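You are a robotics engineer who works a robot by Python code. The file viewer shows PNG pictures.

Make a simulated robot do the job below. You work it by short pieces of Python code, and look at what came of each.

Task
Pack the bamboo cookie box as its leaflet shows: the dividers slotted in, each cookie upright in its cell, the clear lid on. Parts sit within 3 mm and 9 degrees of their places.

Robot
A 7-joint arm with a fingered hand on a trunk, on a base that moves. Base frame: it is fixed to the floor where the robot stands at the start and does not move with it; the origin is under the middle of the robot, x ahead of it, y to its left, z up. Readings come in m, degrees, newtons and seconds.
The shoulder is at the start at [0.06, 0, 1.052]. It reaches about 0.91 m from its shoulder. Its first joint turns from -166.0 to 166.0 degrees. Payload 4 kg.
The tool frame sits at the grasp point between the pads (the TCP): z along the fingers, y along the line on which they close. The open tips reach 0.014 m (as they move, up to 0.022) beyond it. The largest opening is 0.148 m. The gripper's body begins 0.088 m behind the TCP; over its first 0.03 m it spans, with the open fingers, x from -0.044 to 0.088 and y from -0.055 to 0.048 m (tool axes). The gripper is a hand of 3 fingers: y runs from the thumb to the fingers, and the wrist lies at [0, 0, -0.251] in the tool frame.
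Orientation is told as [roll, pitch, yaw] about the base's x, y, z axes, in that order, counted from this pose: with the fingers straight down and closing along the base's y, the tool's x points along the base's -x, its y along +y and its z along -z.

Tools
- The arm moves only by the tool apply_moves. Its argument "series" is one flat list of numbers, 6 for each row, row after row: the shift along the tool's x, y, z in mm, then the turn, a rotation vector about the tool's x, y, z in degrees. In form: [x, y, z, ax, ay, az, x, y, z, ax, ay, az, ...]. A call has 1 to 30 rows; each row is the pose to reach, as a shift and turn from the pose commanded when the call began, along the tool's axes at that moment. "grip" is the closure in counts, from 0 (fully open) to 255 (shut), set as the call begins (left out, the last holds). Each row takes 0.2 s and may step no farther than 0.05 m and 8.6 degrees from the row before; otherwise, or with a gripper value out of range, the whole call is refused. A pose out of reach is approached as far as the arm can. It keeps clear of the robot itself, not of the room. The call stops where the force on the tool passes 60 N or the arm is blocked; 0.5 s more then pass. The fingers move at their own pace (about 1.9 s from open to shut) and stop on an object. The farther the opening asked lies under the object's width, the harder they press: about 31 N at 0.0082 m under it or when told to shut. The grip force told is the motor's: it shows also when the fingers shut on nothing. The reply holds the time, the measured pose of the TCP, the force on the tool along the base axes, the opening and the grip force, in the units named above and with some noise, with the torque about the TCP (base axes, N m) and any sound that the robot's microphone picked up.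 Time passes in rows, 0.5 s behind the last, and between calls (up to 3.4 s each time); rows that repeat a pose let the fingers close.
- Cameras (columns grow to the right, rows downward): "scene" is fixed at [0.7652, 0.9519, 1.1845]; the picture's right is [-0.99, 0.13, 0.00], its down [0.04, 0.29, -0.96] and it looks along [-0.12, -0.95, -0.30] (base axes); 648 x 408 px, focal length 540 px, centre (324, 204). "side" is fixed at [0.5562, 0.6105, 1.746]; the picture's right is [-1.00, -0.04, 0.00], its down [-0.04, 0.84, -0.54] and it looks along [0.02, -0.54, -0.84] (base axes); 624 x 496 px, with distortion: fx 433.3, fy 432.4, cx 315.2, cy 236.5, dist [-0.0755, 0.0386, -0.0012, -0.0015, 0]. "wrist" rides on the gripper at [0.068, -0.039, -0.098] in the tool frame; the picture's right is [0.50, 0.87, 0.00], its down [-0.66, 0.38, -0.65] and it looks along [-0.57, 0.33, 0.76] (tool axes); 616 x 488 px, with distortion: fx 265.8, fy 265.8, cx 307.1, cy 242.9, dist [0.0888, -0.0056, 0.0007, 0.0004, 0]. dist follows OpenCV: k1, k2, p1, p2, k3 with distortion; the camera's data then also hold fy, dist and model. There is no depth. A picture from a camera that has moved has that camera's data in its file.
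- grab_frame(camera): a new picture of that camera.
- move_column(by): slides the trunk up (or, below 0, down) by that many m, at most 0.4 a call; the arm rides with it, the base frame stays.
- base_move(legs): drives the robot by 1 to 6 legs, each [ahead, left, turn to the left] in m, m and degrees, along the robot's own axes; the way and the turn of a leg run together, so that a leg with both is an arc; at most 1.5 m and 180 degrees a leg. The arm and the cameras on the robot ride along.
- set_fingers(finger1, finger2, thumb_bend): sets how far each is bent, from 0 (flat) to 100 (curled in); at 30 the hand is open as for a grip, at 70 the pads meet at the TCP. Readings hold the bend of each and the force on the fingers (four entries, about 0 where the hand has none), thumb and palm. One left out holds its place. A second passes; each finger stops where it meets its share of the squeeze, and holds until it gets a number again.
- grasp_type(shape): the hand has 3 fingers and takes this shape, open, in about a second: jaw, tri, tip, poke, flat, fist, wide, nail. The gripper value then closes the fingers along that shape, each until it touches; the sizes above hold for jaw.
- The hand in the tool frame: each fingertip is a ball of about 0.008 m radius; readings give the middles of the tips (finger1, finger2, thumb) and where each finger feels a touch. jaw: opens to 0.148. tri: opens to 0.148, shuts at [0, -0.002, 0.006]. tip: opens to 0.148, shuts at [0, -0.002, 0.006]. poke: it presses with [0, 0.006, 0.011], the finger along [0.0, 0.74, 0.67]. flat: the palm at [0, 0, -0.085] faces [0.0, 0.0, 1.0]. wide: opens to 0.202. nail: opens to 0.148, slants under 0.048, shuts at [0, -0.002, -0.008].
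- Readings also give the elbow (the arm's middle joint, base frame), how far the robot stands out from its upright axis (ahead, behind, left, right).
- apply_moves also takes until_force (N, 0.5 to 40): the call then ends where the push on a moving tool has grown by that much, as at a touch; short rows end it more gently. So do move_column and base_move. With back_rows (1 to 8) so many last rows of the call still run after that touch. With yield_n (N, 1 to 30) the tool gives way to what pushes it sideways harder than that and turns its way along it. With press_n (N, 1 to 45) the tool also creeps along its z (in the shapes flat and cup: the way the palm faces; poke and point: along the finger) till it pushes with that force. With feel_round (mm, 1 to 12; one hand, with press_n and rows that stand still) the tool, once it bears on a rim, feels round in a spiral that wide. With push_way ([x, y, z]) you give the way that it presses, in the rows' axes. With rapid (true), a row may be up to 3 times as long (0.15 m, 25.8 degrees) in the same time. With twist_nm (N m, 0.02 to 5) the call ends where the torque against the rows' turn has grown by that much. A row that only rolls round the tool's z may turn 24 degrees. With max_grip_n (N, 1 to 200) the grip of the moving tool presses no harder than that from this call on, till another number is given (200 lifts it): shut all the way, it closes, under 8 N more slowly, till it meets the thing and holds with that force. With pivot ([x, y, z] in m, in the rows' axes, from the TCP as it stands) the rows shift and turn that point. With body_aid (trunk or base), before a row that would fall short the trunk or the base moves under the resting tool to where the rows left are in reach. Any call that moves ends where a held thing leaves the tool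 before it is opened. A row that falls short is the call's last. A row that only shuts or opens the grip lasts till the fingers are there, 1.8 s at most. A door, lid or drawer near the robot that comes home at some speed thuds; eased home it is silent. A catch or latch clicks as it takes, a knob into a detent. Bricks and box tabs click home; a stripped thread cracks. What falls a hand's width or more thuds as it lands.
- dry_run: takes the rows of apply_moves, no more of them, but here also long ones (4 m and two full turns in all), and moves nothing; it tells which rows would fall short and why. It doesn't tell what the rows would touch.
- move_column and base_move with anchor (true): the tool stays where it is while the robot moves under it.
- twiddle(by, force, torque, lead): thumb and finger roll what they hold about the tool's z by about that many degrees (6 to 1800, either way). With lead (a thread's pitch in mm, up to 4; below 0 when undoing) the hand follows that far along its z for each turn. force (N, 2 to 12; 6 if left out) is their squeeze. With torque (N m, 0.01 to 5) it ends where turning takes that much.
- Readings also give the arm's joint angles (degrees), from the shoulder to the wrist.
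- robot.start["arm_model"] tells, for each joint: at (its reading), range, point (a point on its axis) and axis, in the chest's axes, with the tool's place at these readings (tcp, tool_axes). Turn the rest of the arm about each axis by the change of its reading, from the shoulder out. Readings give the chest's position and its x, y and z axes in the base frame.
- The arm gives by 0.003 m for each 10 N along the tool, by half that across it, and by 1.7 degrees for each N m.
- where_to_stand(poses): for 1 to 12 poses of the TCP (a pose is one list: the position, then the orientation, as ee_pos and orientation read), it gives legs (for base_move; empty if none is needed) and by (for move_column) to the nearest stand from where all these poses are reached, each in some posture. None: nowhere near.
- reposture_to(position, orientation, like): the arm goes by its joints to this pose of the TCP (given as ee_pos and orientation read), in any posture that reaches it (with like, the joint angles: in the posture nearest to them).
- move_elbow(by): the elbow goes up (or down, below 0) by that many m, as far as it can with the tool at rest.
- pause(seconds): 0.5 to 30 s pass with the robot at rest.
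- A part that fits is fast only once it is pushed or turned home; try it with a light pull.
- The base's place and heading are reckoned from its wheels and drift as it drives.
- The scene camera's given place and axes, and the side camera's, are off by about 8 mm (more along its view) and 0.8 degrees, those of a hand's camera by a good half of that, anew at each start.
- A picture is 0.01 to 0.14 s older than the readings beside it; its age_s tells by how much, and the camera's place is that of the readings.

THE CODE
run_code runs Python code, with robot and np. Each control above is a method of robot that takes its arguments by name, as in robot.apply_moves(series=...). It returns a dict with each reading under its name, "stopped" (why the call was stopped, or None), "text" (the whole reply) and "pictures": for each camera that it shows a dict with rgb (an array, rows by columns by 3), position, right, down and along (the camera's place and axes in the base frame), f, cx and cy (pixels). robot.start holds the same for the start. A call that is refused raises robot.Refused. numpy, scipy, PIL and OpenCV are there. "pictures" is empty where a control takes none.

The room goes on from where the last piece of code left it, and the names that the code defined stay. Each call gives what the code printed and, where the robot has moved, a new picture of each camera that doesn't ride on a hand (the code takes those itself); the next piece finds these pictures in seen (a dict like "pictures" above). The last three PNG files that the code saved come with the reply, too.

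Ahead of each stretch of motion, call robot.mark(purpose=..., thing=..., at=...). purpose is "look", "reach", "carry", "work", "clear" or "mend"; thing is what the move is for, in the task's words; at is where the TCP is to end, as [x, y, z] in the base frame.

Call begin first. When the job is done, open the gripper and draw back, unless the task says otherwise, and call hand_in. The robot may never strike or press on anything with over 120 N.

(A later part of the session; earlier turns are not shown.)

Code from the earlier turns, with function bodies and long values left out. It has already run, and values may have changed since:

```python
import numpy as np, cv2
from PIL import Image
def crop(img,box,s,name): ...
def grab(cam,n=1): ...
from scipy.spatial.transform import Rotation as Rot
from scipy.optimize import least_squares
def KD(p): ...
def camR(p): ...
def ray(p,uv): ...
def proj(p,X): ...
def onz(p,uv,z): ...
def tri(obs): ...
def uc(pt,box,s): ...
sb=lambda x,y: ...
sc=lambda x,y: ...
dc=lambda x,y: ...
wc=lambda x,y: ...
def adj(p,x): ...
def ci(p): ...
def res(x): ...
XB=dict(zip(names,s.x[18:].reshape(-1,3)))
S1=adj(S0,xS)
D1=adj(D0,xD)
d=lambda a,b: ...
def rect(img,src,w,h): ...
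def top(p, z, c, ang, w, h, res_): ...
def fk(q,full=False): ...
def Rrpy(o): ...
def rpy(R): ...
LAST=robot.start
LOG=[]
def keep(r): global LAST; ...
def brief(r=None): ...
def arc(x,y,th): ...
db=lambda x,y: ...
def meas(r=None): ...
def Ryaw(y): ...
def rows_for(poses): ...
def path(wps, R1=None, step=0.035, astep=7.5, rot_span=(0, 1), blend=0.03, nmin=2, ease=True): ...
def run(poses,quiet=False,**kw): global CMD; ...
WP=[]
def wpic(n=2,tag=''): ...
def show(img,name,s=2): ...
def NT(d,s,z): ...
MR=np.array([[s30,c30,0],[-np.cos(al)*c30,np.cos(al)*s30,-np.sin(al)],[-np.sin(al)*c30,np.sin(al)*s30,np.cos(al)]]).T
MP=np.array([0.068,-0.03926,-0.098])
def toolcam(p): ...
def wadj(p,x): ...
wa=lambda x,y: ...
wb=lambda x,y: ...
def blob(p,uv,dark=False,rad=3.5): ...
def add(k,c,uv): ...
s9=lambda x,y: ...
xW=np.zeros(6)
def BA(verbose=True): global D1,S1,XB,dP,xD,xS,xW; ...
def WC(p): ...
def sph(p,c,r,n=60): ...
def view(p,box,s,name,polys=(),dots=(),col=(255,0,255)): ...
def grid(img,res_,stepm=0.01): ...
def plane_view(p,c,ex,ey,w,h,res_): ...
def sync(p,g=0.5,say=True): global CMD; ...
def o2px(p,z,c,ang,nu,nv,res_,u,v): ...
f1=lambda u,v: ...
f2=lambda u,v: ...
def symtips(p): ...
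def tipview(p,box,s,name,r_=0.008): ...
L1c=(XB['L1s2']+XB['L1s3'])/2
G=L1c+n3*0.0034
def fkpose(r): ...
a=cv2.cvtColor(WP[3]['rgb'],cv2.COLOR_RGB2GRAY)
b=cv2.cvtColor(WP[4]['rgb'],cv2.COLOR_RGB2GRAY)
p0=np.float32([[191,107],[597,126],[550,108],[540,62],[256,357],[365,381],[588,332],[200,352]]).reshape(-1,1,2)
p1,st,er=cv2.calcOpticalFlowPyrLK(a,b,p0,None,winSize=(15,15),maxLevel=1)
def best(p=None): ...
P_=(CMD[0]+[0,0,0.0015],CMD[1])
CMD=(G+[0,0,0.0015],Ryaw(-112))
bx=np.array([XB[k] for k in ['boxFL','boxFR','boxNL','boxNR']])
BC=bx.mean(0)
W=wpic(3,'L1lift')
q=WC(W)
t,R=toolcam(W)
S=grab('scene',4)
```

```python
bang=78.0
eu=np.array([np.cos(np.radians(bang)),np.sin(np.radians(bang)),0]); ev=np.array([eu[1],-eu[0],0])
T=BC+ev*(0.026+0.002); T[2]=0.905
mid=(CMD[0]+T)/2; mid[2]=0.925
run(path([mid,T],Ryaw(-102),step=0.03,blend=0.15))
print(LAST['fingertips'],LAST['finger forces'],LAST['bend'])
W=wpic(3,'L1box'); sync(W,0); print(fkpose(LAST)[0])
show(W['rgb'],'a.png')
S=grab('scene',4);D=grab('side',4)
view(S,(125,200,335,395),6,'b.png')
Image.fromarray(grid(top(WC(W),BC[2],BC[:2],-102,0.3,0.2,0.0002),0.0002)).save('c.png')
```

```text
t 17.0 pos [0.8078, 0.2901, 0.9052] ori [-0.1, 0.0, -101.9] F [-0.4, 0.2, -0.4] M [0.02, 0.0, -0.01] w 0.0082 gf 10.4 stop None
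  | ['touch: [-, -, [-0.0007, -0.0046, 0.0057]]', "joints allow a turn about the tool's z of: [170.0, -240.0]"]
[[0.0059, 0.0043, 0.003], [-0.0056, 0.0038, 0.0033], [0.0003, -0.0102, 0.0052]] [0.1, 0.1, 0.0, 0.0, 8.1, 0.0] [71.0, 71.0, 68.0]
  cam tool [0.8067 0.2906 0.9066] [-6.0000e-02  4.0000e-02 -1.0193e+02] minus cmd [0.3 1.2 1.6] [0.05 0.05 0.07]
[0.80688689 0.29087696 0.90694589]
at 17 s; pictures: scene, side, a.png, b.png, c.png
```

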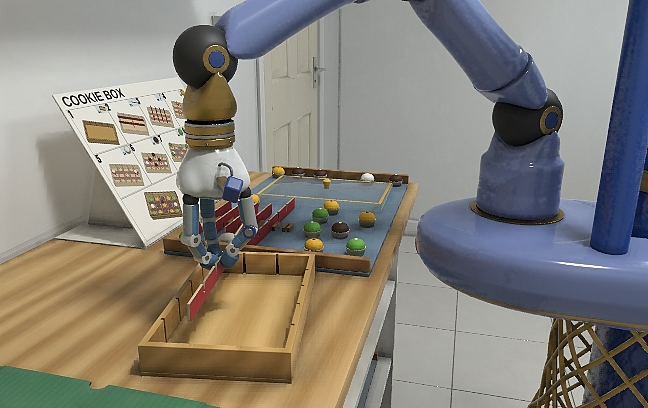

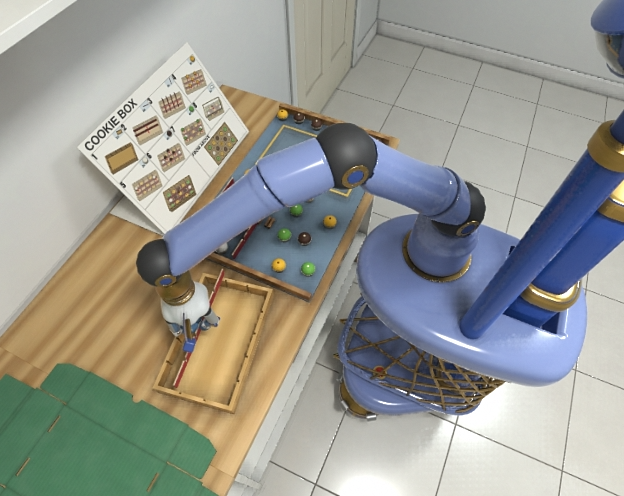

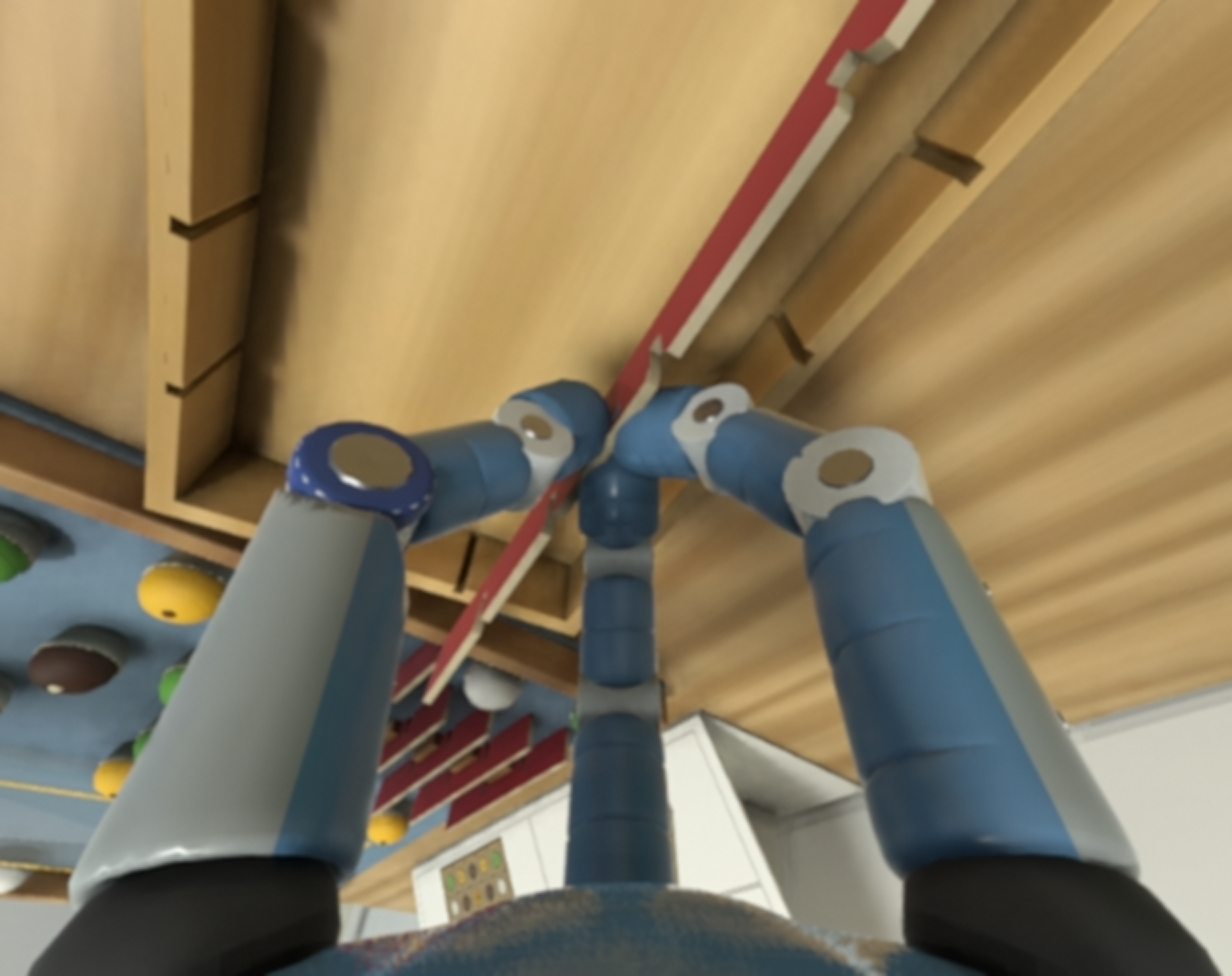

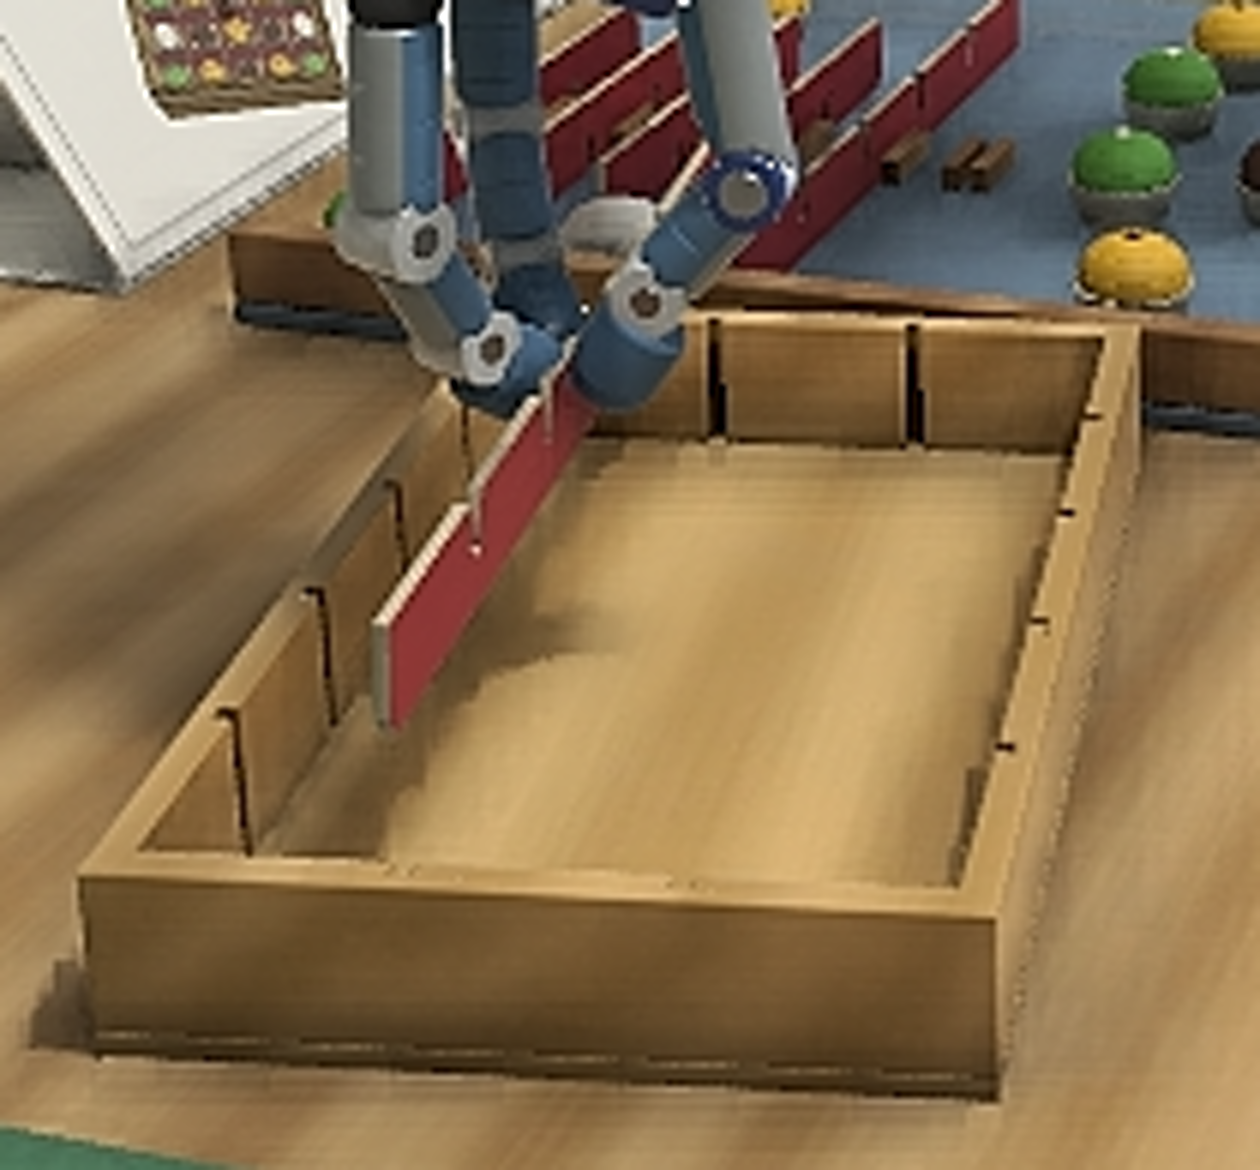

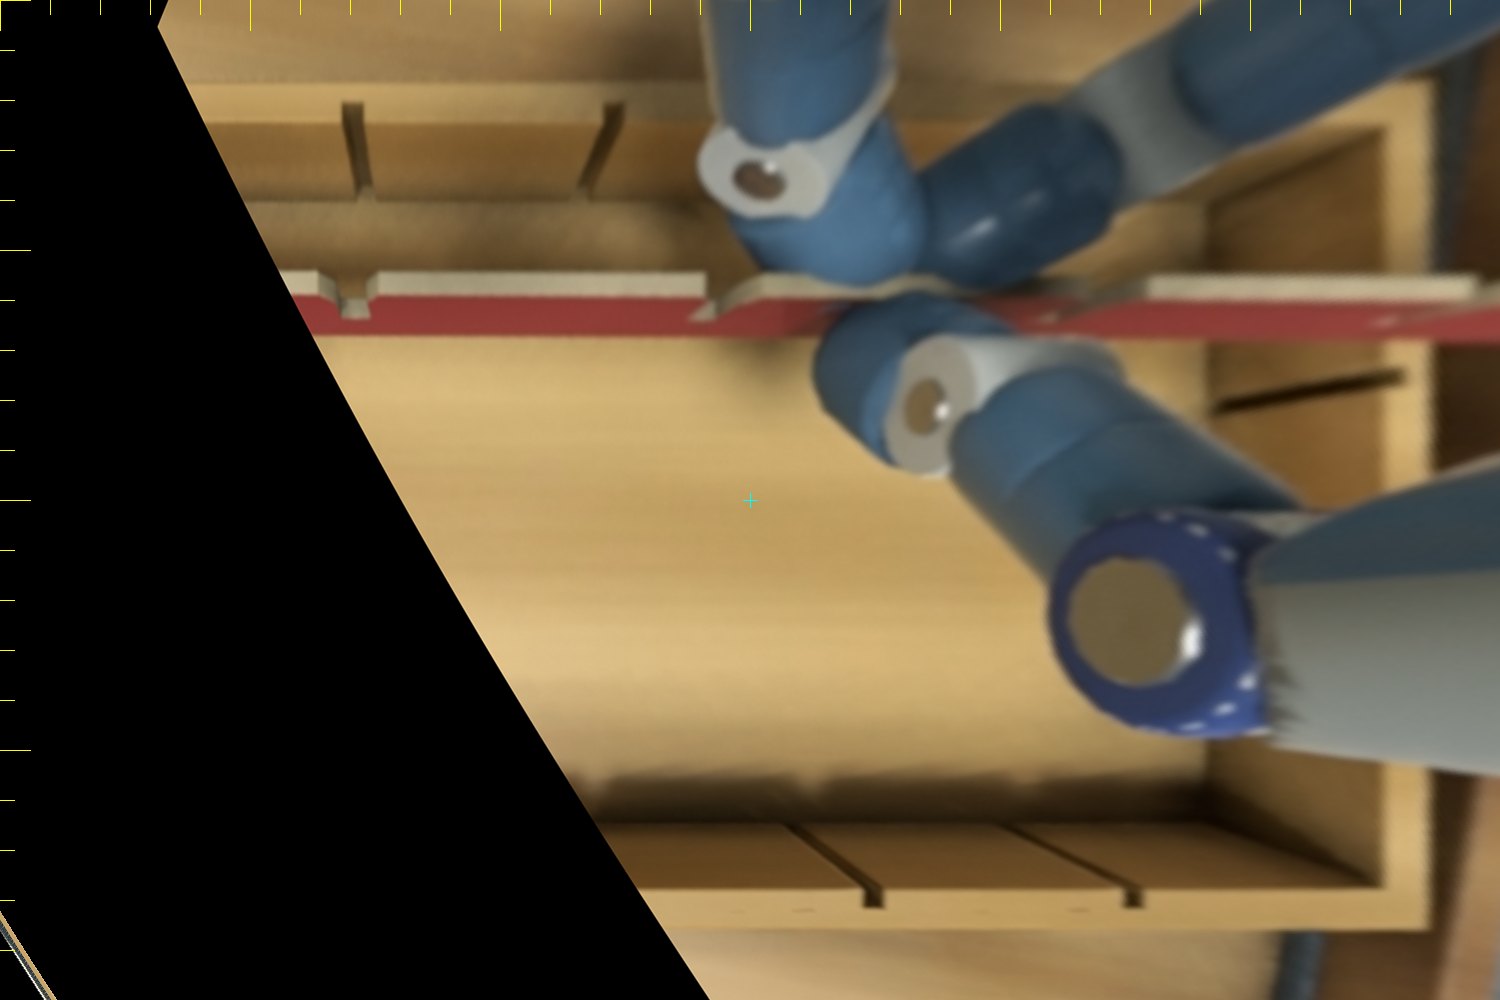

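```python
from scipy import ndimage as ndi
BD=dict(ou=0.1365,ov=0.0845,wall=0.008,dep=0.033,sw=0.0043,sd=0.004,pitch=0.052,H=0.039)
# box frame: x=ev (across, away from robot), y=eu (long axis), z up, origin at rim height
def box_edges(d):
    ou,ov,w,dep,sw,sd,pt=[d[k] for k in('ou','ov','wall','dep','sw','sd','pitch')]; iu,iv=ou-w,ov-w; E=[]
    us=[pt*k for k in(-1.5,-.5,.5,1.5)]; vs=[-pt/2,pt/2]
    for s in(-1,1):
        E.append(([s*ov,-ou,0],[s*ov,ou,0])); E.append(([-ov,s*ou,0],[ov,s*ou,0]))
        b=[-iu]+[u+e*sw/2 for u in us for e in(-1,1)]+[iu]
        for i in range(0,len(b),2):
            E.append(([s*iv,b[i],0],[s*iv,b[i+1],0])); E.append(([s*iv,b[i],-dep],[s*iv,b[i+1],-dep]))
        b=[-iv]+[v+e*sw/2 for v in vs for e in(-1,1)]+[iv]
        for i in range(0,len(b),2):
            E.append(([b[i],s*iu,0],[b[i+1],s*iu,0])); E.append(([b[i],s*iu,-dep],[b[i+1],s*iu,-dep]))
        for u in us:
            for e in(-1,1):
                E.append(([s*iv,u+e*sw/2,0],[s*iv,u+e*sw/2,-dep*.75])); E.append(([s*iv,u+e*sw/2,0],[s*(iv+sd),u+e*sw/2,0]))
            E.append(([s*(iv+sd),u-sw/2,0],[s*(iv+sd),u+sw/2,0]))
        for v in vs:
            for e in(-1,1):
                E.append(([v+e*sw/2,s*iu,0],[v+e*sw/2,s*iu,-dep*.75])); E.append(([v+e*sw/2,s*iu,0],[v+e*sw/2,s*(iu+sd),0]))
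    return np.array(E,float)
def box_solids(d):
    ou,ov,w,H=d['ou'],d['ov'],d['wall'],d['H']; e=0.0003; S=[]
    for s in(-1,1):
        a,b=sorted([s*(ov-w+e),s*(ov-e)]); S.append(([a,-ou+e,-H],[b,ou-e,-e]))
        a,b=sorted([s*(ou-w+e),s*(ou-e)]); S.append(([-ov+e,a,-H],[ov-e,b,-e]))
    return S
def hidden(C,X,solids,skip=0.0):
    h=np.zeros(len(X),bool); d=C-X; L=np.linalg.norm(d,axis=1); d=d/L[:,None]
    for lo,hi in solids:
        with np.errstate(all='ignore'):
            t1=(np.array(lo)-X)/d; t2=(np.array(hi)-X)/d
        tn=np.minimum(t1,t2).max(1); tf=np.maximum(t1,t2).min(1)
        h|=(tf>np.maximum(tn,skip))&(tn<L)
    return h
def handmask(p,dil=3):
    a=cv2.GaussianBlur(p['rgb'],(0,0),0.8).astype(float); m=(a[...,0]-a[...,2])<0.13*a[...,0]+1
    m=ndi.binary_opening(m,iterations=2); m=ndi.binary_fill_holes(m) if False else m
    return ndi.binary_dilation(m,iterations=dil)
def redmask(p,dil=2):
    a=p['rgb'].astype(float); m=(a[...,0]>1.75*a[...,1]+3)&(a[...,2]>0.7*a[...,1])
    return ndi.binary_dilation(m,iterations=dil)
def samples(E,cam,sp=2.5,marg=1.5):
    idx=[];ts=[]
    for i,(a,b) in enumerate(E):
        t=np.linspace(0,1,41); X=a+t[:,None]*(b-a); c=(X-cam['position'])@camR(cam)
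        ok=(c[:,2]>0.02)&(np.hypot(c[:,0],c[:,1])<1.5*c[:,2])
        if ok.sum()<2: continue
        t=t[ok]; uv=proj(cam,X[ok]); s=np.r_[0,np.cumsum(np.linalg.norm(np.diff(uv,axis=0),axis=1))]
        if s[-1]<2*marg+.5: continue
        n=max(1,int((s[-1]-2*marg)/sp)); q=marg+(np.arange(n)+.5)*(s[-1]-2*marg)/n
        ts+=list(np.interp(q,s,t)); idx+=[i]*n
    return np.array(idx,int),np.array(ts)
def ptsof(E,idx,ts): return E[idx,0]+ts[:,None]*(E[idx,1]-E[idx,0])
def search(cam,X,dX,rng,mask=None,minG=5):
    uv=proj(cam,X); tg=proj(cam,X+dX*1e-4)-uv; tg/=np.linalg.norm(tg,axis=1,keepdims=True)+1e-12; n=np.c_[-tg[:,1],tg[:,0]]
    img=cam.get('_f')
    if img is None: img=cam['rgb'].astype(np.float32)
    h,w=img.shape[:2]; o=np.arange(-rng-1,rng+1.01,0.25)
    prof=0
    for k in(-1,0,1):
        P_=uv[:,None,:]+o[None,:,None]*n[:,None,:]+k*0.8*tg[:,None,:]
        prof=prof+cv2.remap(img,P_[...,0].astype(np.float32),P_[...,1].astype(np.float32),cv2.INTER_CUBIC,borderMode=cv2.BORDER_REPLICATE)/3
    g=np.linalg.norm(ndi.gaussian_filter1d(prof,2.0,axis=1,order=1,mode='nearest'),axis=2)*4
    pk=np.zeros_like(g,bool); pk[:,1:-1]=(g[:,1:-1]>=g[:,:-2])&(g[:,1:-1]>g[:,2:]); pk[:,np.abs(o)>rng]=False
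    sc=np.where(pk,g*np.exp(-0.5*(o/(0.6*rng))**2),0); j=sc.argmax(1); ii=np.arange(len(j)); j=np.clip(j,1,len(o)-2)
    a,b,c=g[ii,j-1],g[ii,j],g[ii,j+1]; off=o[j]+0.25*np.clip(0.5*(a-c)/(a-2*b+c-1e-9),-1,1)
    ok=(sc.max(1)>0)&(b>minG)&(uv[:,0]>4)&(uv[:,0]<w-5)&(uv[:,1]>4)&(uv[:,1]<h-5)
    if mask is not None:
        ok&=~mask[np.clip(np.round(uv[:,1]).astype(int),0,h-1),np.clip(np.round(uv[:,0]).astype(int),0,w-1)]
    return uv+off[:,None]*n,n,ok,b
def xf(p,R,t):
    # camera p expressed in the frame whose pose is (R,t)
    q=dict(p); Rc=R.T@camR(p); q['position']=R.T@(p['position']-t); q['right'],q['down'],q['along']=Rc[:,0],Rc[:,1],Rc[:,2]; return q
BOX=(np.c_[ev,eu,[0,0,1]],BC.copy())
def fit_cam_box(cam,mask,sp=0.002,sa=0.25,dims=(),rngs=(5,3,2,1.5),extraE=None,extraS=(),say=True):
    d=dict(BD); x=np.zeros(6+len(dims))
    def mk(x):
        dd=dict(d)
        for k,v in zip(dims,x[6:]): dd[k]=d[k]+v
        E=box_edges(dd)
        if extraE is not None: E=np.vstack([E,extraE])
        return adj(cam,x[:6]),E,dd
    for rng in rngs:
        c,E,dd=mk(x); idx,ts=samples(E,c); X=ptsof(E,idx,ts); dX=E[idx,1]-E[idx,0]; dX/=np.linalg.norm(dX,axis=1,keepdims=True)
        m,n,ok,g=search(c,X,dX,rng,mask); ok&=~hidden(c['position'],X,box_solids(dd)+list(extraS),0.0045)
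        idx,ts,m,n,g=idx[ok],ts[ok],m[ok],n[ok],g[ok]; wt=np.clip(g/20,0.3,1)
        def res(x):
            c,E,_=mk(x); return np.r_[((proj(c,ptsof(E,idx,ts))-m)*n).sum(1)*wt/0.35,x[:3]/sp*2,x[3:6]/np.radians(sa)*2,x[6:]/0.001]
        s=least_squares(res,x,loss='cauchy',x_scale=0.001); x=s.x
    c,E,dd=mk(x); r=((proj(c,ptsof(E,idx,ts))-m)*n).sum(1)
    if say: print('  box fit n',len(r),'med',np.median(np.abs(r)).round(2),'dpos',np.round(x[:3]*1000,2),'drot',np.round(np.degrees(x[3:6]),2),{k:round(dd[k]*1000,2) for k in dims})
    return c,dd,m,r
def polys(cam,E):
    out=[]
    for a,b in E:
        X=np.linspace(a,b,24); c=(X-cam['position'])@camR(cam); ok=(c[:,2]>0.02)&(np.hypot(c[:,0],c[:,1])<1.6*c[:,2])
        if ok.sum()>1: out.append(proj(cam,X[ok]))
    return out
W=WP[-1]; cw=xf(WC(W),*BOX); mk_=handmask(W)|redmask(W,7)
cw1,dd,m,r=fit_cam_box(cw,mk_,dims=('ou','ov','wall','dep','sw','sd'),rngs=(6,4,3,2,1.5))
view(cw1,(0,0,616,400),2.5,'a.png',polys(cw1,box_edges(dd)),[m[np.abs(r)<0.7]])
cs=xf(S1,*BOX); cs1,dds,m,r=fit_cam_box(cs,None,sp=0.004,sa=0.2,dims=('ou','ov','wall','dep','sw'),rngs=(3,2,1.5,1.2))
view(cs1,(125,240,335,395),6,'b.png',polys(cs1,box_edges(dds)),[m[np.abs(r)<0.7]])
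```

```text
box fit n 773 med 0.19 dpos [ 2.14 -1.81 -0.58] drot [ 0.14  0.31 -0.01] {'ou': np.float64(135.3), 'ov': np.float64(84.12), 'wall': np.float64(7.86), 'dep': np.float64(33.94), 'sw': np.float64(4.2), 'sd': np.float64(3.8)}
  box fit n 436 med 0.12 dpos [ 0.02 -0.03  0.18] drot [0.05 0.07 0.01] {'ou': np.float64(136.2), 'ov': np.float64(84.22), 'wall': np.float64(8.07), 'dep': np.float64(33.91), 'sw': np.float64(3.97)}
at 17 s; pictures: a.png, b.png
```

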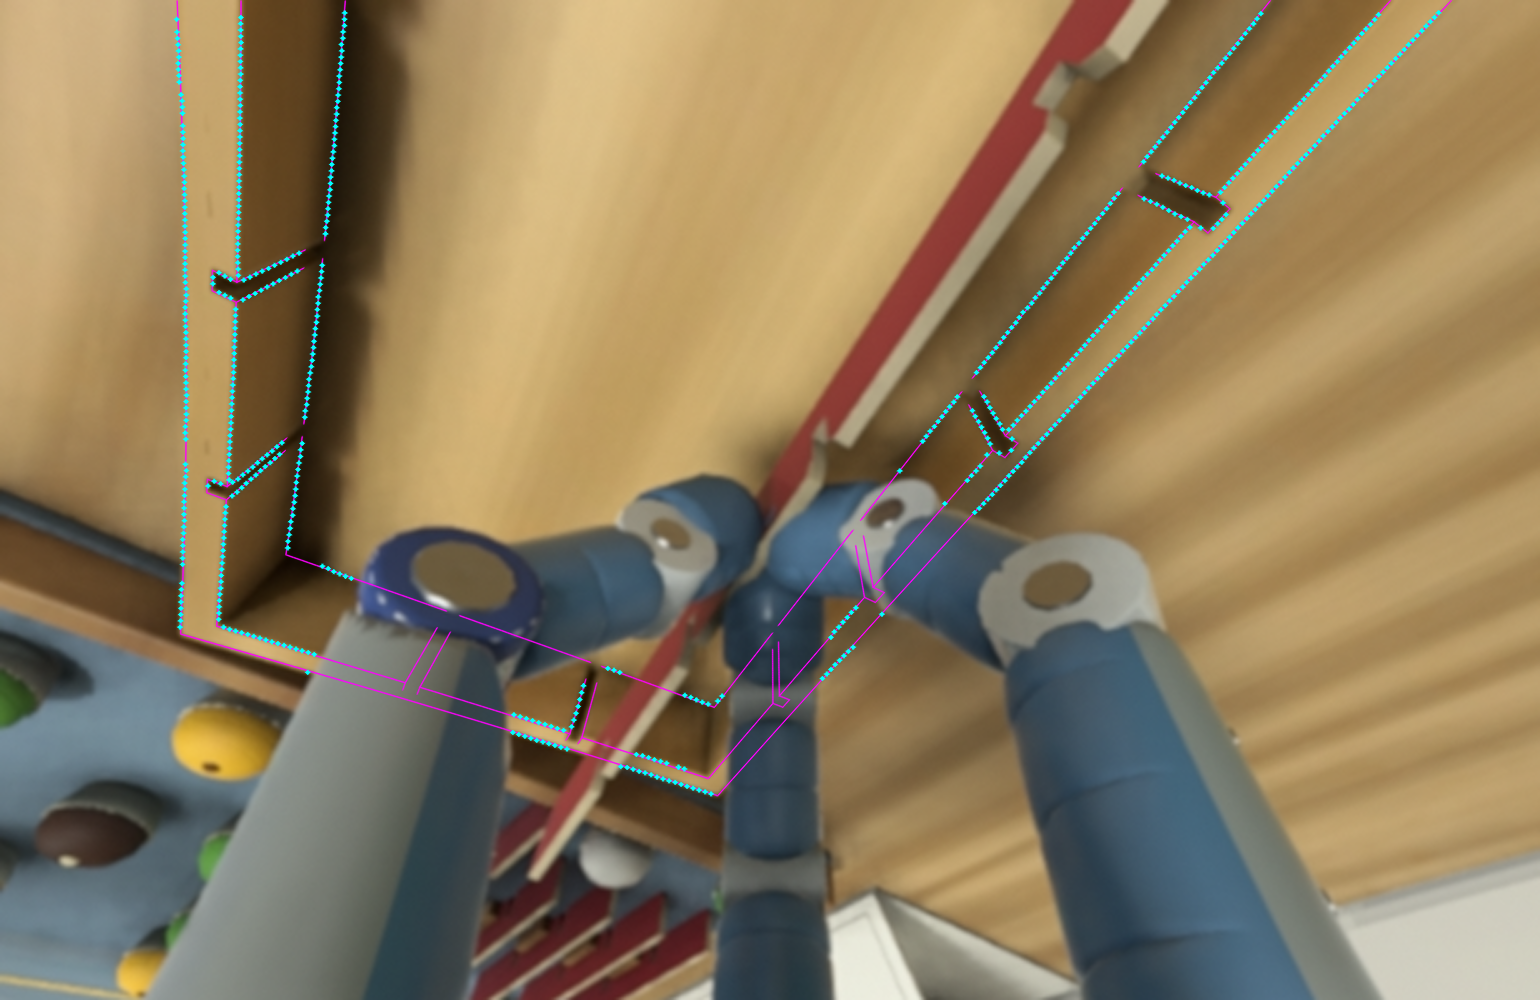

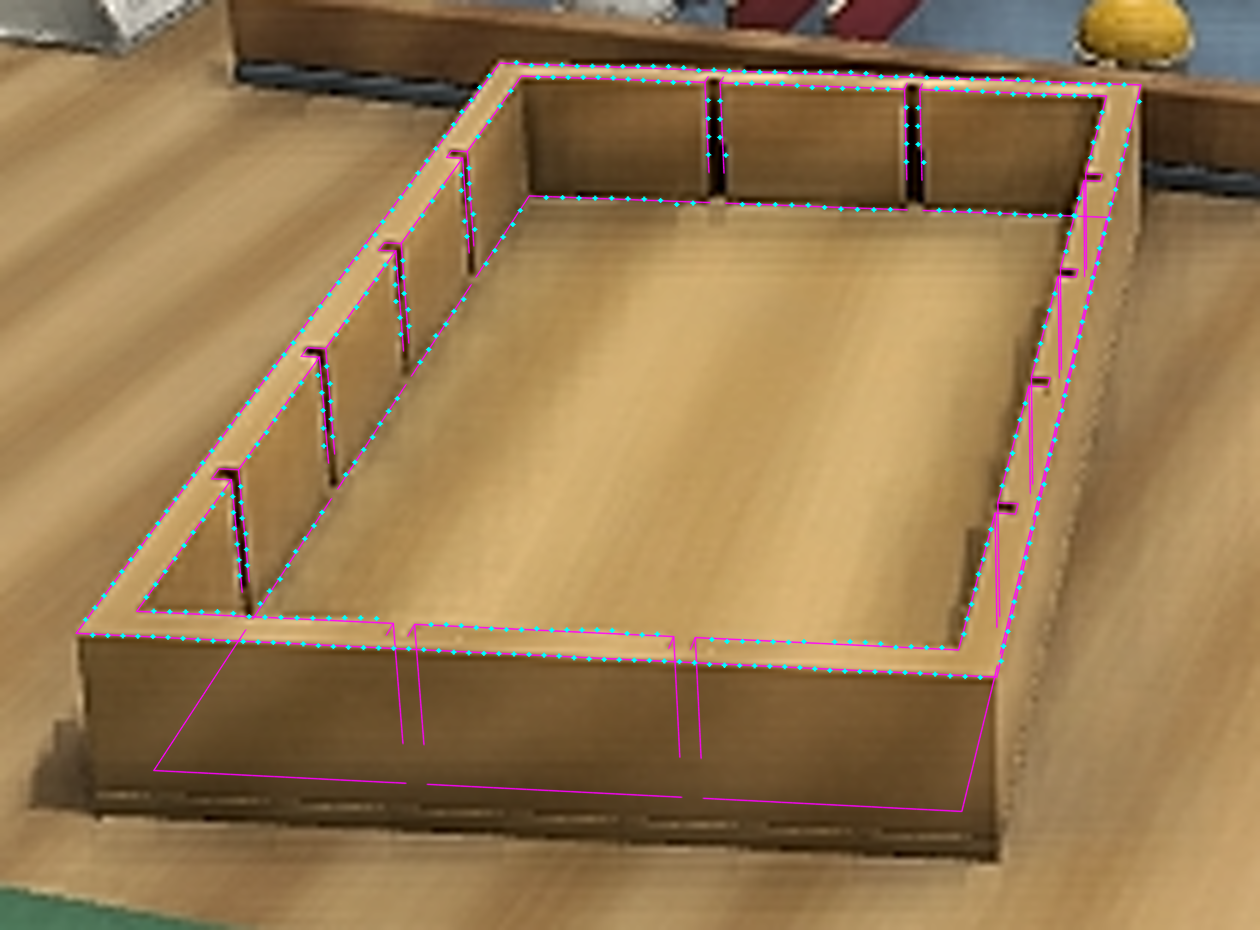

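```python
BD.update(ou=0.1361,ov=0.0842,dep=0.034,sw=0.0041,sd=0.0039,H=0.04)
cw1,dd,m,r=fit_cam_box(cw,mk_,dims=('pitch','ou'),rngs=(6,4,3,2,1.5))
cs1,dds,m,r=fit_cam_box(cs,None,sp=0.004,sa=0.2,dims=('pitch','ou'),rngs=(3,2,1.5,1.2))
cd=xf(D1,*BOX); cd1,ddd,m,r=fit_cam_box(cd,None,sp=0.004,sa=0.2,dims=('pitch','ou'),rngs=(2,1.5,1.2))
DD=dict(L=0.2625,Ls=0.1587,Hd=0.0225,t=0.0031,mouth=0.0074,slw=0.0042,sld=0.0115,ch=0.0035,fl=0.004)
def div_edges(d,long=True):
    L=(d['L'] if long else d['Ls'])/2;H=d['Hd'];t=d['t']/2;pt=BD['pitch'];mo=d['mouth']/2;sw=d['slw']/2;ch=d['ch'];E=[]
    ss=[pt*k for k in((-1.5,-.5,.5,1.5) if long else(-.5,.5))]
    zs,zo,sg=(0,-H,-1) if long else(-H,0,1)   # slotted side, plain side
    e0=L if long else L-ch*.8; e1=L-ch*.8 if long else L
    b=[-e0]+[s+e*mo for s in ss for e in(-1,1)]+[e0]
    for x in(-t,t):
        for i in range(0,len(b),2): E.append(([x,b[i],zs],[x,b[i+1],zs]))
        E.append(([x,-e1,zo],[x,e1,zo]))
        for e in(-1,1):
            E.append(([x,e*L,0],[x,e*L,-H+ch]))
            for s in ss:
                E.append(([x,s+e*sw,zs+sg*d['fl']],[x,s+e*sw,zs+sg*d['sld']]))
        for s in ss: E.append(([x,s-sw,zs+sg*d['sld']],[x,s+sw,zs+sg*d['sld']]))
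    for y in (b if long else[-L,L]): E.append(([-t,y,0],[t,y,0]))
    return np.array(E,float)
def div_solids(d,long=True):
    L=(d['L'] if long else d['Ls'])/2;e=0.0002
    return [([-d['t']/2+e,-L+e,-d['Hd']+e],[d['t']/2-e,L-e,-e])]
def fit_div(views,pose,long=True,dims=(),rngs=(5,3,2,1.5),say=True,solids=()):
    # views: (camera in box frame, mask, weight); pose=(R,t) of the divider in the box frame
    Ri,ti=pose; x=np.zeros(6+len(dims))
    def mk(x):
        dd=dict(DD)
        for k,v in zip(dims,x[6:]): dd[k]=DD[k]+v
        return Rot.from_rotvec(x[3:6]).as_matrix()@Ri,ti+x[:3],div_edges(dd,long),dd
    for rng in rngs:
        R,t,E,dd=mk(x); M=[]
        for cam,mask,w in views:
            c=xf(cam,R,t); idx,ts=samples(E,c,2.0,1.0); X=ptsof(E,idx,ts); dX=E[idx,1]-E[idx,0]; dX/=np.linalg.norm(dX,axis=1,keepdims=True)
            m,n,ok,g=search(c,X,dX,rng if 'tool' in cam else max(1.0,rng*.5),mask)
            ok&=~hidden(c['position'],X,div_solids(dd,long))&~hidden(cam['position'],X@R.T+t,box_solids(BD)+list(solids))
            M.append((cam,idx[ok],ts[ok],m[ok],n[ok],np.clip(g[ok]/20,.3,1)*w))
        def res(x):
            R,t,E,_=mk(x)
            return np.concatenate([((proj(cam,ptsof(E,i,s)@R.T+t)-m)*n).sum(1)*w/0.35 for cam,i,s,m,n,w in M]+[x[:3]/0.004,x[3:6]/0.1,x[6:]/0.0007])
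        s=least_squares(res,x,loss='cauchy',x_scale=0.001); x=s.x
    R,t,E,dd=mk(x); out=[]
    for cam,i,s_,m,n,w in M:
        r=((proj(cam,ptsof(E,i,s_)@R.T+t)-m)*n).sum(1); out.append(m[np.abs(r)<0.7])
        if say: print('  div n',len(r),'med',np.median(np.abs(r)).round(2) if len(r) else None,end=';')
    if say and dims: print({k:round(dd[k]*1000,2) for k in dims})
    return (R,t),dd,out
def ends(pose,long=True,say=True):
    R,t=pose; L=(DD['L'] if long else DD['Ls'])/2
    X=np.array([[0,-L,-DD['Hd']],[0,L,-DD['Hd']],[0,-L,0],[0,L,0]])@R.T+t
    if say: print('\n  bottom ends',np.round(X[:2]*1000,2).tolist(),'top ends',np.round(X[2:]*1000,2).tolist(),'roll',np.degrees(np.arcsin(R[2,0])).round(2))
    return X
def withimg(cam,p): q=dict(cam); q['rgb']=p['rgb']; return q
def tool_in_box(camfit):
    # tool pose from a fitted hand camera
    Rn=camR(camfit)@Rot.from_rotvec(xW[3:6]).as_matrix().T; pn=camfit['position']-Rn@xW[:3]
    R=Rn@MR.T; return pn-R@MP,R
tt,Rt=tool_in_box(cw1); print('tool in box',tt)
p0=(Rot.from_euler('y',6,degrees=True).as_matrix(),tt+[-0.0015,-0.002,0.0005])
cS=withimg(cs1,S)
view(cw1,(180,0,520,370),4,'a.png',polys(xf(cw1,*p0),div_edges(DD)))
view(cS,(170,210,270,330),10,'b.png',polys(xf(cS,*p0),div_edges(DD)))
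```

```text
box fit n 770 med 0.21 dpos [ 2.17 -1.71 -0.61] drot [0.1  0.31 0.  ] {'pitch': np.float64(52.02), 'ou': np.float64(135.5)}
  box fit n 436 med 0.12 dpos [0.03 0.11 0.29] drot [0.05 0.08 0.01] {'pitch': np.float64(52.02), 'ou': np.float64(136.22)}
  box fit n 335 med 0.09 dpos [-1.05 -0.3  -2.15] drot [-0.06  0.02  0.11] {'pitch': np.float64(51.57), 'ou': np.float64(136.14)}
tool in box [ 0.02964399 -0.0003022   0.04798431]
at 17 s; pictures: a.png, b.png
```

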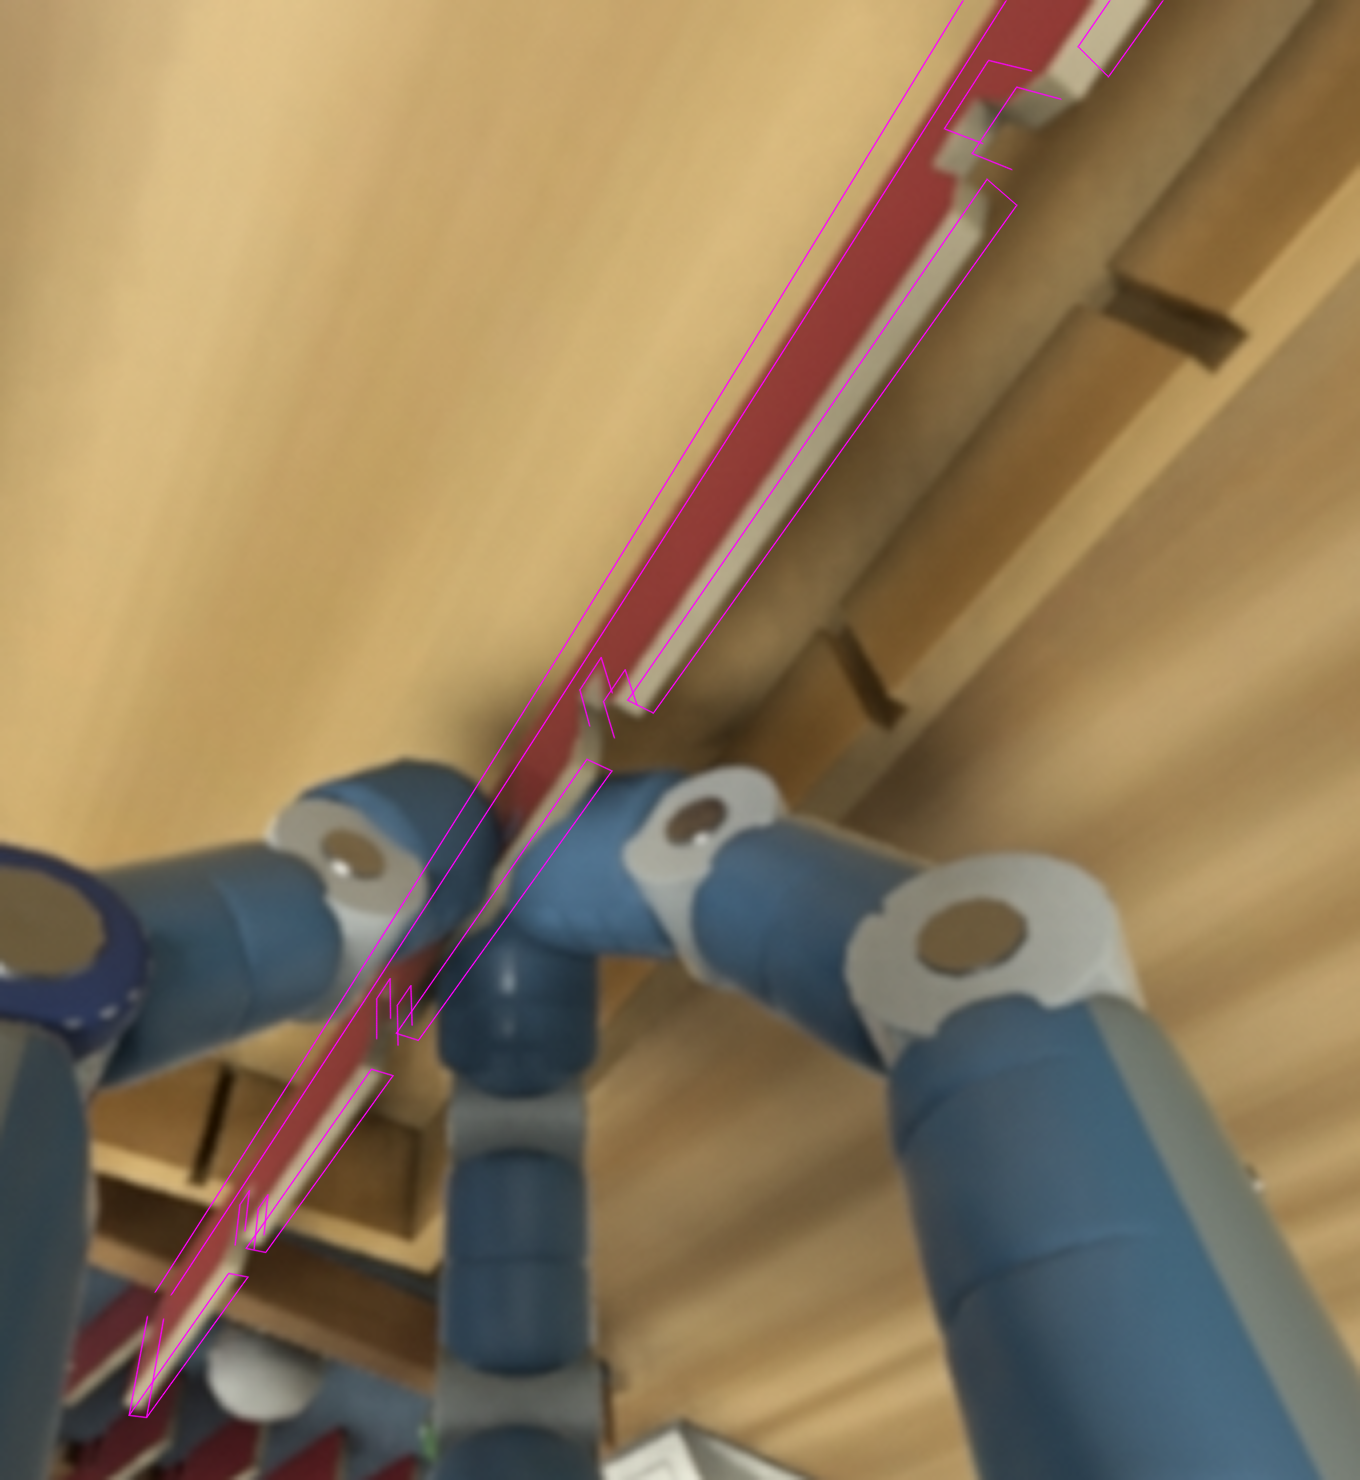

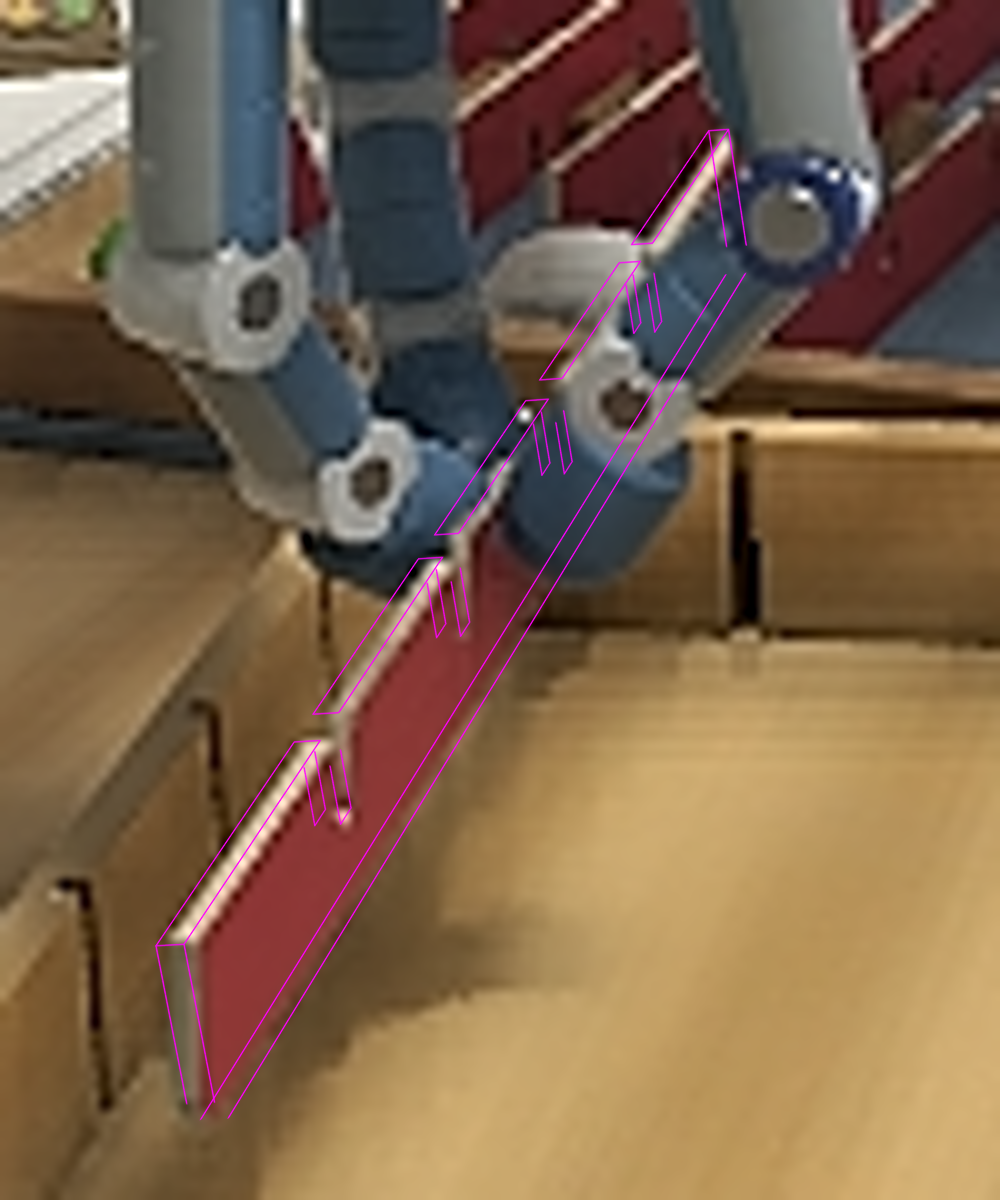

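```python
BD.update(ou=0.1361,pitch=0.052)
def face_poly(d,long=True):
    L=(d['L'] if long else d['Ls'])/2;H=d['Hd'];pt=BD['pitch'];mo=d['mouth']/2;sw=d['slw']/2;ch=d['ch'];fl=d['fl'];sd=d['sld']
    # counter-clockwise in (y,z)
    P_=[(-L,-H+ch),(-L+ch*.8,-H)]
    if not long:
        for s in(-pt/2,pt/2): P_+=[(s-mo,-H),(s-sw,-H+fl),(s-sw,-H+sd),(s+sw,-H+sd),(s+sw,-H+fl),(s+mo,-H)]
    P_+=[(L-ch*.8,-H),(L,-H+ch),(L,0)]
    if long:
        for s in(1.5*pt,.5*pt,-.5*pt,-1.5*pt): P_+=[(s+mo,0),(s+sw,-fl),(s+sw,-sd),(s-sw,-sd),(s-sw,-fl),(s-mo,0)]
    P_+=[(-L,0)]
    return np.array(P_)
def face_edges(d,long,side):
    P_=face_poly(d,long); X=np.c_[np.full(len(P_),side*d['t']/2),P_]
    return np.stack([X,np.roll(X,-1,0)],1)
def search_red(cam,X,dX,inw,rng,mask):
    uv=proj(cam,X); tg=proj(cam,X+dX*1e-4)-uv; tg/=np.linalg.norm(tg,axis=1,keepdims=True)+1e-12; n=np.c_[-tg[:,1],tg[:,0]]
    n*=np.sign(((proj(cam,X+inw*1e-4)-uv)*n).sum(1))[:,None]   # n points into the face
    img=cam['rgb'].astype(np.float32); h,w=img.shape[:2]; o=np.arange(-rng-3,rng+3.01,0.25); prof=0
    for k in(-1,0,1):
        P_=uv[:,None,:]+o[None,:,None]*n[:,None,:]+k*0.6*tg[:,None,:]
        prof=prof+cv2.remap(img,P_[...,0].astype(np.float32),P_[...,1].astype(np.float32),cv2.INTER_CUBIC,borderMode=cv2.BORDER_REPLICATE)/3
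    g=np.linalg.norm(ndi.gaussian_filter1d(prof,2.0,axis=1,order=1,mode='nearest'),axis=2)*4
    rho=(prof[...,0]-prof[...,1])/(prof[...,0]+prof[...,1]+10); blu=(prof[...,2]-prof[...,0])/(prof[...,0]+prof[...,2]+10)
    rin=np.roll(rho,-8,1); rout=np.roll(rho,6,1)
    pk=np.zeros_like(g,bool); pk[:,1:-1]=(g[:,1:-1]>=g[:,:-2])&(g[:,1:-1]>g[:,2:]); pk[:,np.abs(o)>rng]=False
    pk&=(rin>0.3)&(rin-rout>0.13)
    sc=np.where(pk,np.minimum(g,25)*np.exp(-0.5*(o/(0.7*rng))**2),0); j=sc.argmax(1); ii=np.arange(len(j)); j=np.clip(j,1,len(o)-2)
    a,b,c=g[ii,j-1],g[ii,j],g[ii,j+1]; off=o[j]+0.25*np.clip(0.5*(a-c)/(a-2*b+c-1e-9),-1,1)
    m=uv+off[:,None]*n
    ok=(sc.max(1)>0)&(b>5)&(uv[:,0]>4)&(uv[:,0]<w-5)&(uv[:,1]>4)&(uv[:,1]<h-5)
    if mask is not None: ok&=~mask[np.clip(np.round(m[:,1]).astype(int),0,h-1),np.clip(np.round(m[:,0]).astype(int),0,w-1)]
    return m,n,ok,b
def bluemask(p,dil=2):
    a=cv2.GaussianBlur(p['rgb'],(0,0),0.6).astype(float); return ndi.binary_dilation(a[...,2]>a[...,0]*1.25+3,iterations=dil)
def fit_div(views,pose,long=True,dims=(),rngs=(9,6,4,2.5,1.5),say=True,solids=()):
    Ri,ti=pose; x=np.zeros(6+len(dims))
    def mk(x):
        dd=dict(DD)
        for k,v in zip(dims,x[6:]): dd[k]=DD[k]+v
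        return Rot.from_rotvec(x[3:6]).as_matrix()@Ri,ti+x[:3],dd
    for rng in rngs:
        R,t,dd=mk(x); M=[]
        for cam,mask,w in views:
            c=xf(cam,R,t); side=np.sign(c['position'][0]); E=face_edges(dd,long,side)
            idx,ts=samples(E,c,2.0,0.8); X=ptsof(E,idx,ts); dX=E[idx,1]-E[idx,0]; dX/=np.linalg.norm(dX,axis=1,keepdims=True)
            inw=np.c_[0*dX[:,0],-dX[:,2],dX[:,1]]
            m,n,ok,g=search_red(c,X,dX,inw,rng if 'tool' in cam else max(1.0,rng*.5),mask)
            ok&=~hidden(cam['position'],X@R.T+t,box_solids(BD)+list(solids))
            short=np.linalg.norm(E[idx,1]-E[idx,0],axis=1)<0.02
            M.append((cam,side,idx[ok],ts[ok],m[ok],n[ok],(np.clip(g/20,.3,1)*w*np.where(short,1.5,1))[ok]))
        def res(x):
            R,t,dd=mk(x)
            return np.concatenate([((proj(cam,ptsof(face_edges(dd,long,sd),i,s)@R.T+t)-m)*n).sum(1)*w/max(0.35,rng/6) for cam,sd,i,s,m,n,w in M if len(i)]+[x[:3]/0.004,x[3:6]/0.1,x[6:]/0.0007])
        s=least_squares(res,x,loss='cauchy',x_scale=0.001); x=s.x
    R,t,dd=mk(x); out=[]
    for cam,sd,i,s_,m,n,w in M:
        r=((proj(cam,ptsof(face_edges(dd,long,sd),i,s_)@R.T+t)-m)*n).sum(1) if len(i) else np.zeros(0); out.append(m[np.abs(r)<0.7])
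        if say: print('  div n',len(r),'med',np.median(np.abs(r)).round(2) if len(r) else None,end=';')
    if say and dims: print({k:round(dd[k]*1000,2) for k in dims})
    return (R,t),dd,out
cw1,dd,m,r=fit_cam_box(cw,mk_,rngs=(6,4,3,2,1.5))
cs1,dds,m,r=fit_cam_box(cs,None,sp=0.004,sa=0.2,rngs=(3,2,1.5,1.2))
cd1,ddd,m,r=fit_cam_box(cd,None,sp=0.004,sa=0.2,rngs=(2,1.5,1.2))
cS=withimg(cs1,S);cD=withimg(cd1,D)
p0=(Rot.from_euler('y',2,degrees=True).as_matrix(),tt+[-0.003,-0.003,0.0])
pw,dw,o=fit_div([(cw1,bluemask(W),1)],p0,dims=('Hd','L','mouth','slw','sld'));ends(pw)
pj,dj,o=fit_div([(cw1,bluemask(W),1),(cS,bluemask(S,1),1)],pw,dims=('Hd','L','mouth','slw','sld'));ends(pj)
view(cw1,(180,0,520,370),4,'a.png',polys(xf(cw1,*pj),face_edges(dj,True,-1)),[o[0]])
view(cS,(170,210,270,330),10,'b.png',polys(xf(cS,*pj),face_edges(dj,True,-1)),[o[1]])
view(cD,(150,250,260,410),7,'c.png',polys(xf(cD,*pj),face_edges(dj,True,-1)))
```

```text
box fit n 771 med 0.21 dpos [ 1.81 -1.65 -0.66] drot [0.06 0.2  0.01] {}
  box fit n 436 med 0.12 dpos [-0.1  -0.13  0.51] drot [0.07 0.07 0.02] {}
  box fit n 332 med 0.09 dpos [-1.17 -0.54 -2.29] drot [-0.05  0.01  0.12] {}
  div n 317 med 0.05;{'Hd': np.float64(22.76), 'L': np.float64(262.34), 'mouth': np.float64(8.51), 'slw': np.float64(4.46), 'sld': np.float64(12.17)}

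  bottom ends [[28.3, -135.2, 21.92], [28.84, 127.28, 24.89]] top ends [[27.29, -135.45, 44.39], [27.82, 127.03, 47.37]] roll 2.59
  div n 315 med 0.06;  div n 56 med 0.06;{'Hd': np.float64(23.9), 'L': np.float64(258.57), 'mouth': np.float64(8.43), 'slw': np.float64(4.45), 'sld': np.float64(12.73)}

  bottom ends [[28.1, -135.3, 23.41], [29.16, 127.19, 24.74]] top ends [[26.81, -135.41, 45.88], [27.87, 127.08, 47.21]] roll 3.27
at 17 s; pictures: a.png, b.png, c.png
```

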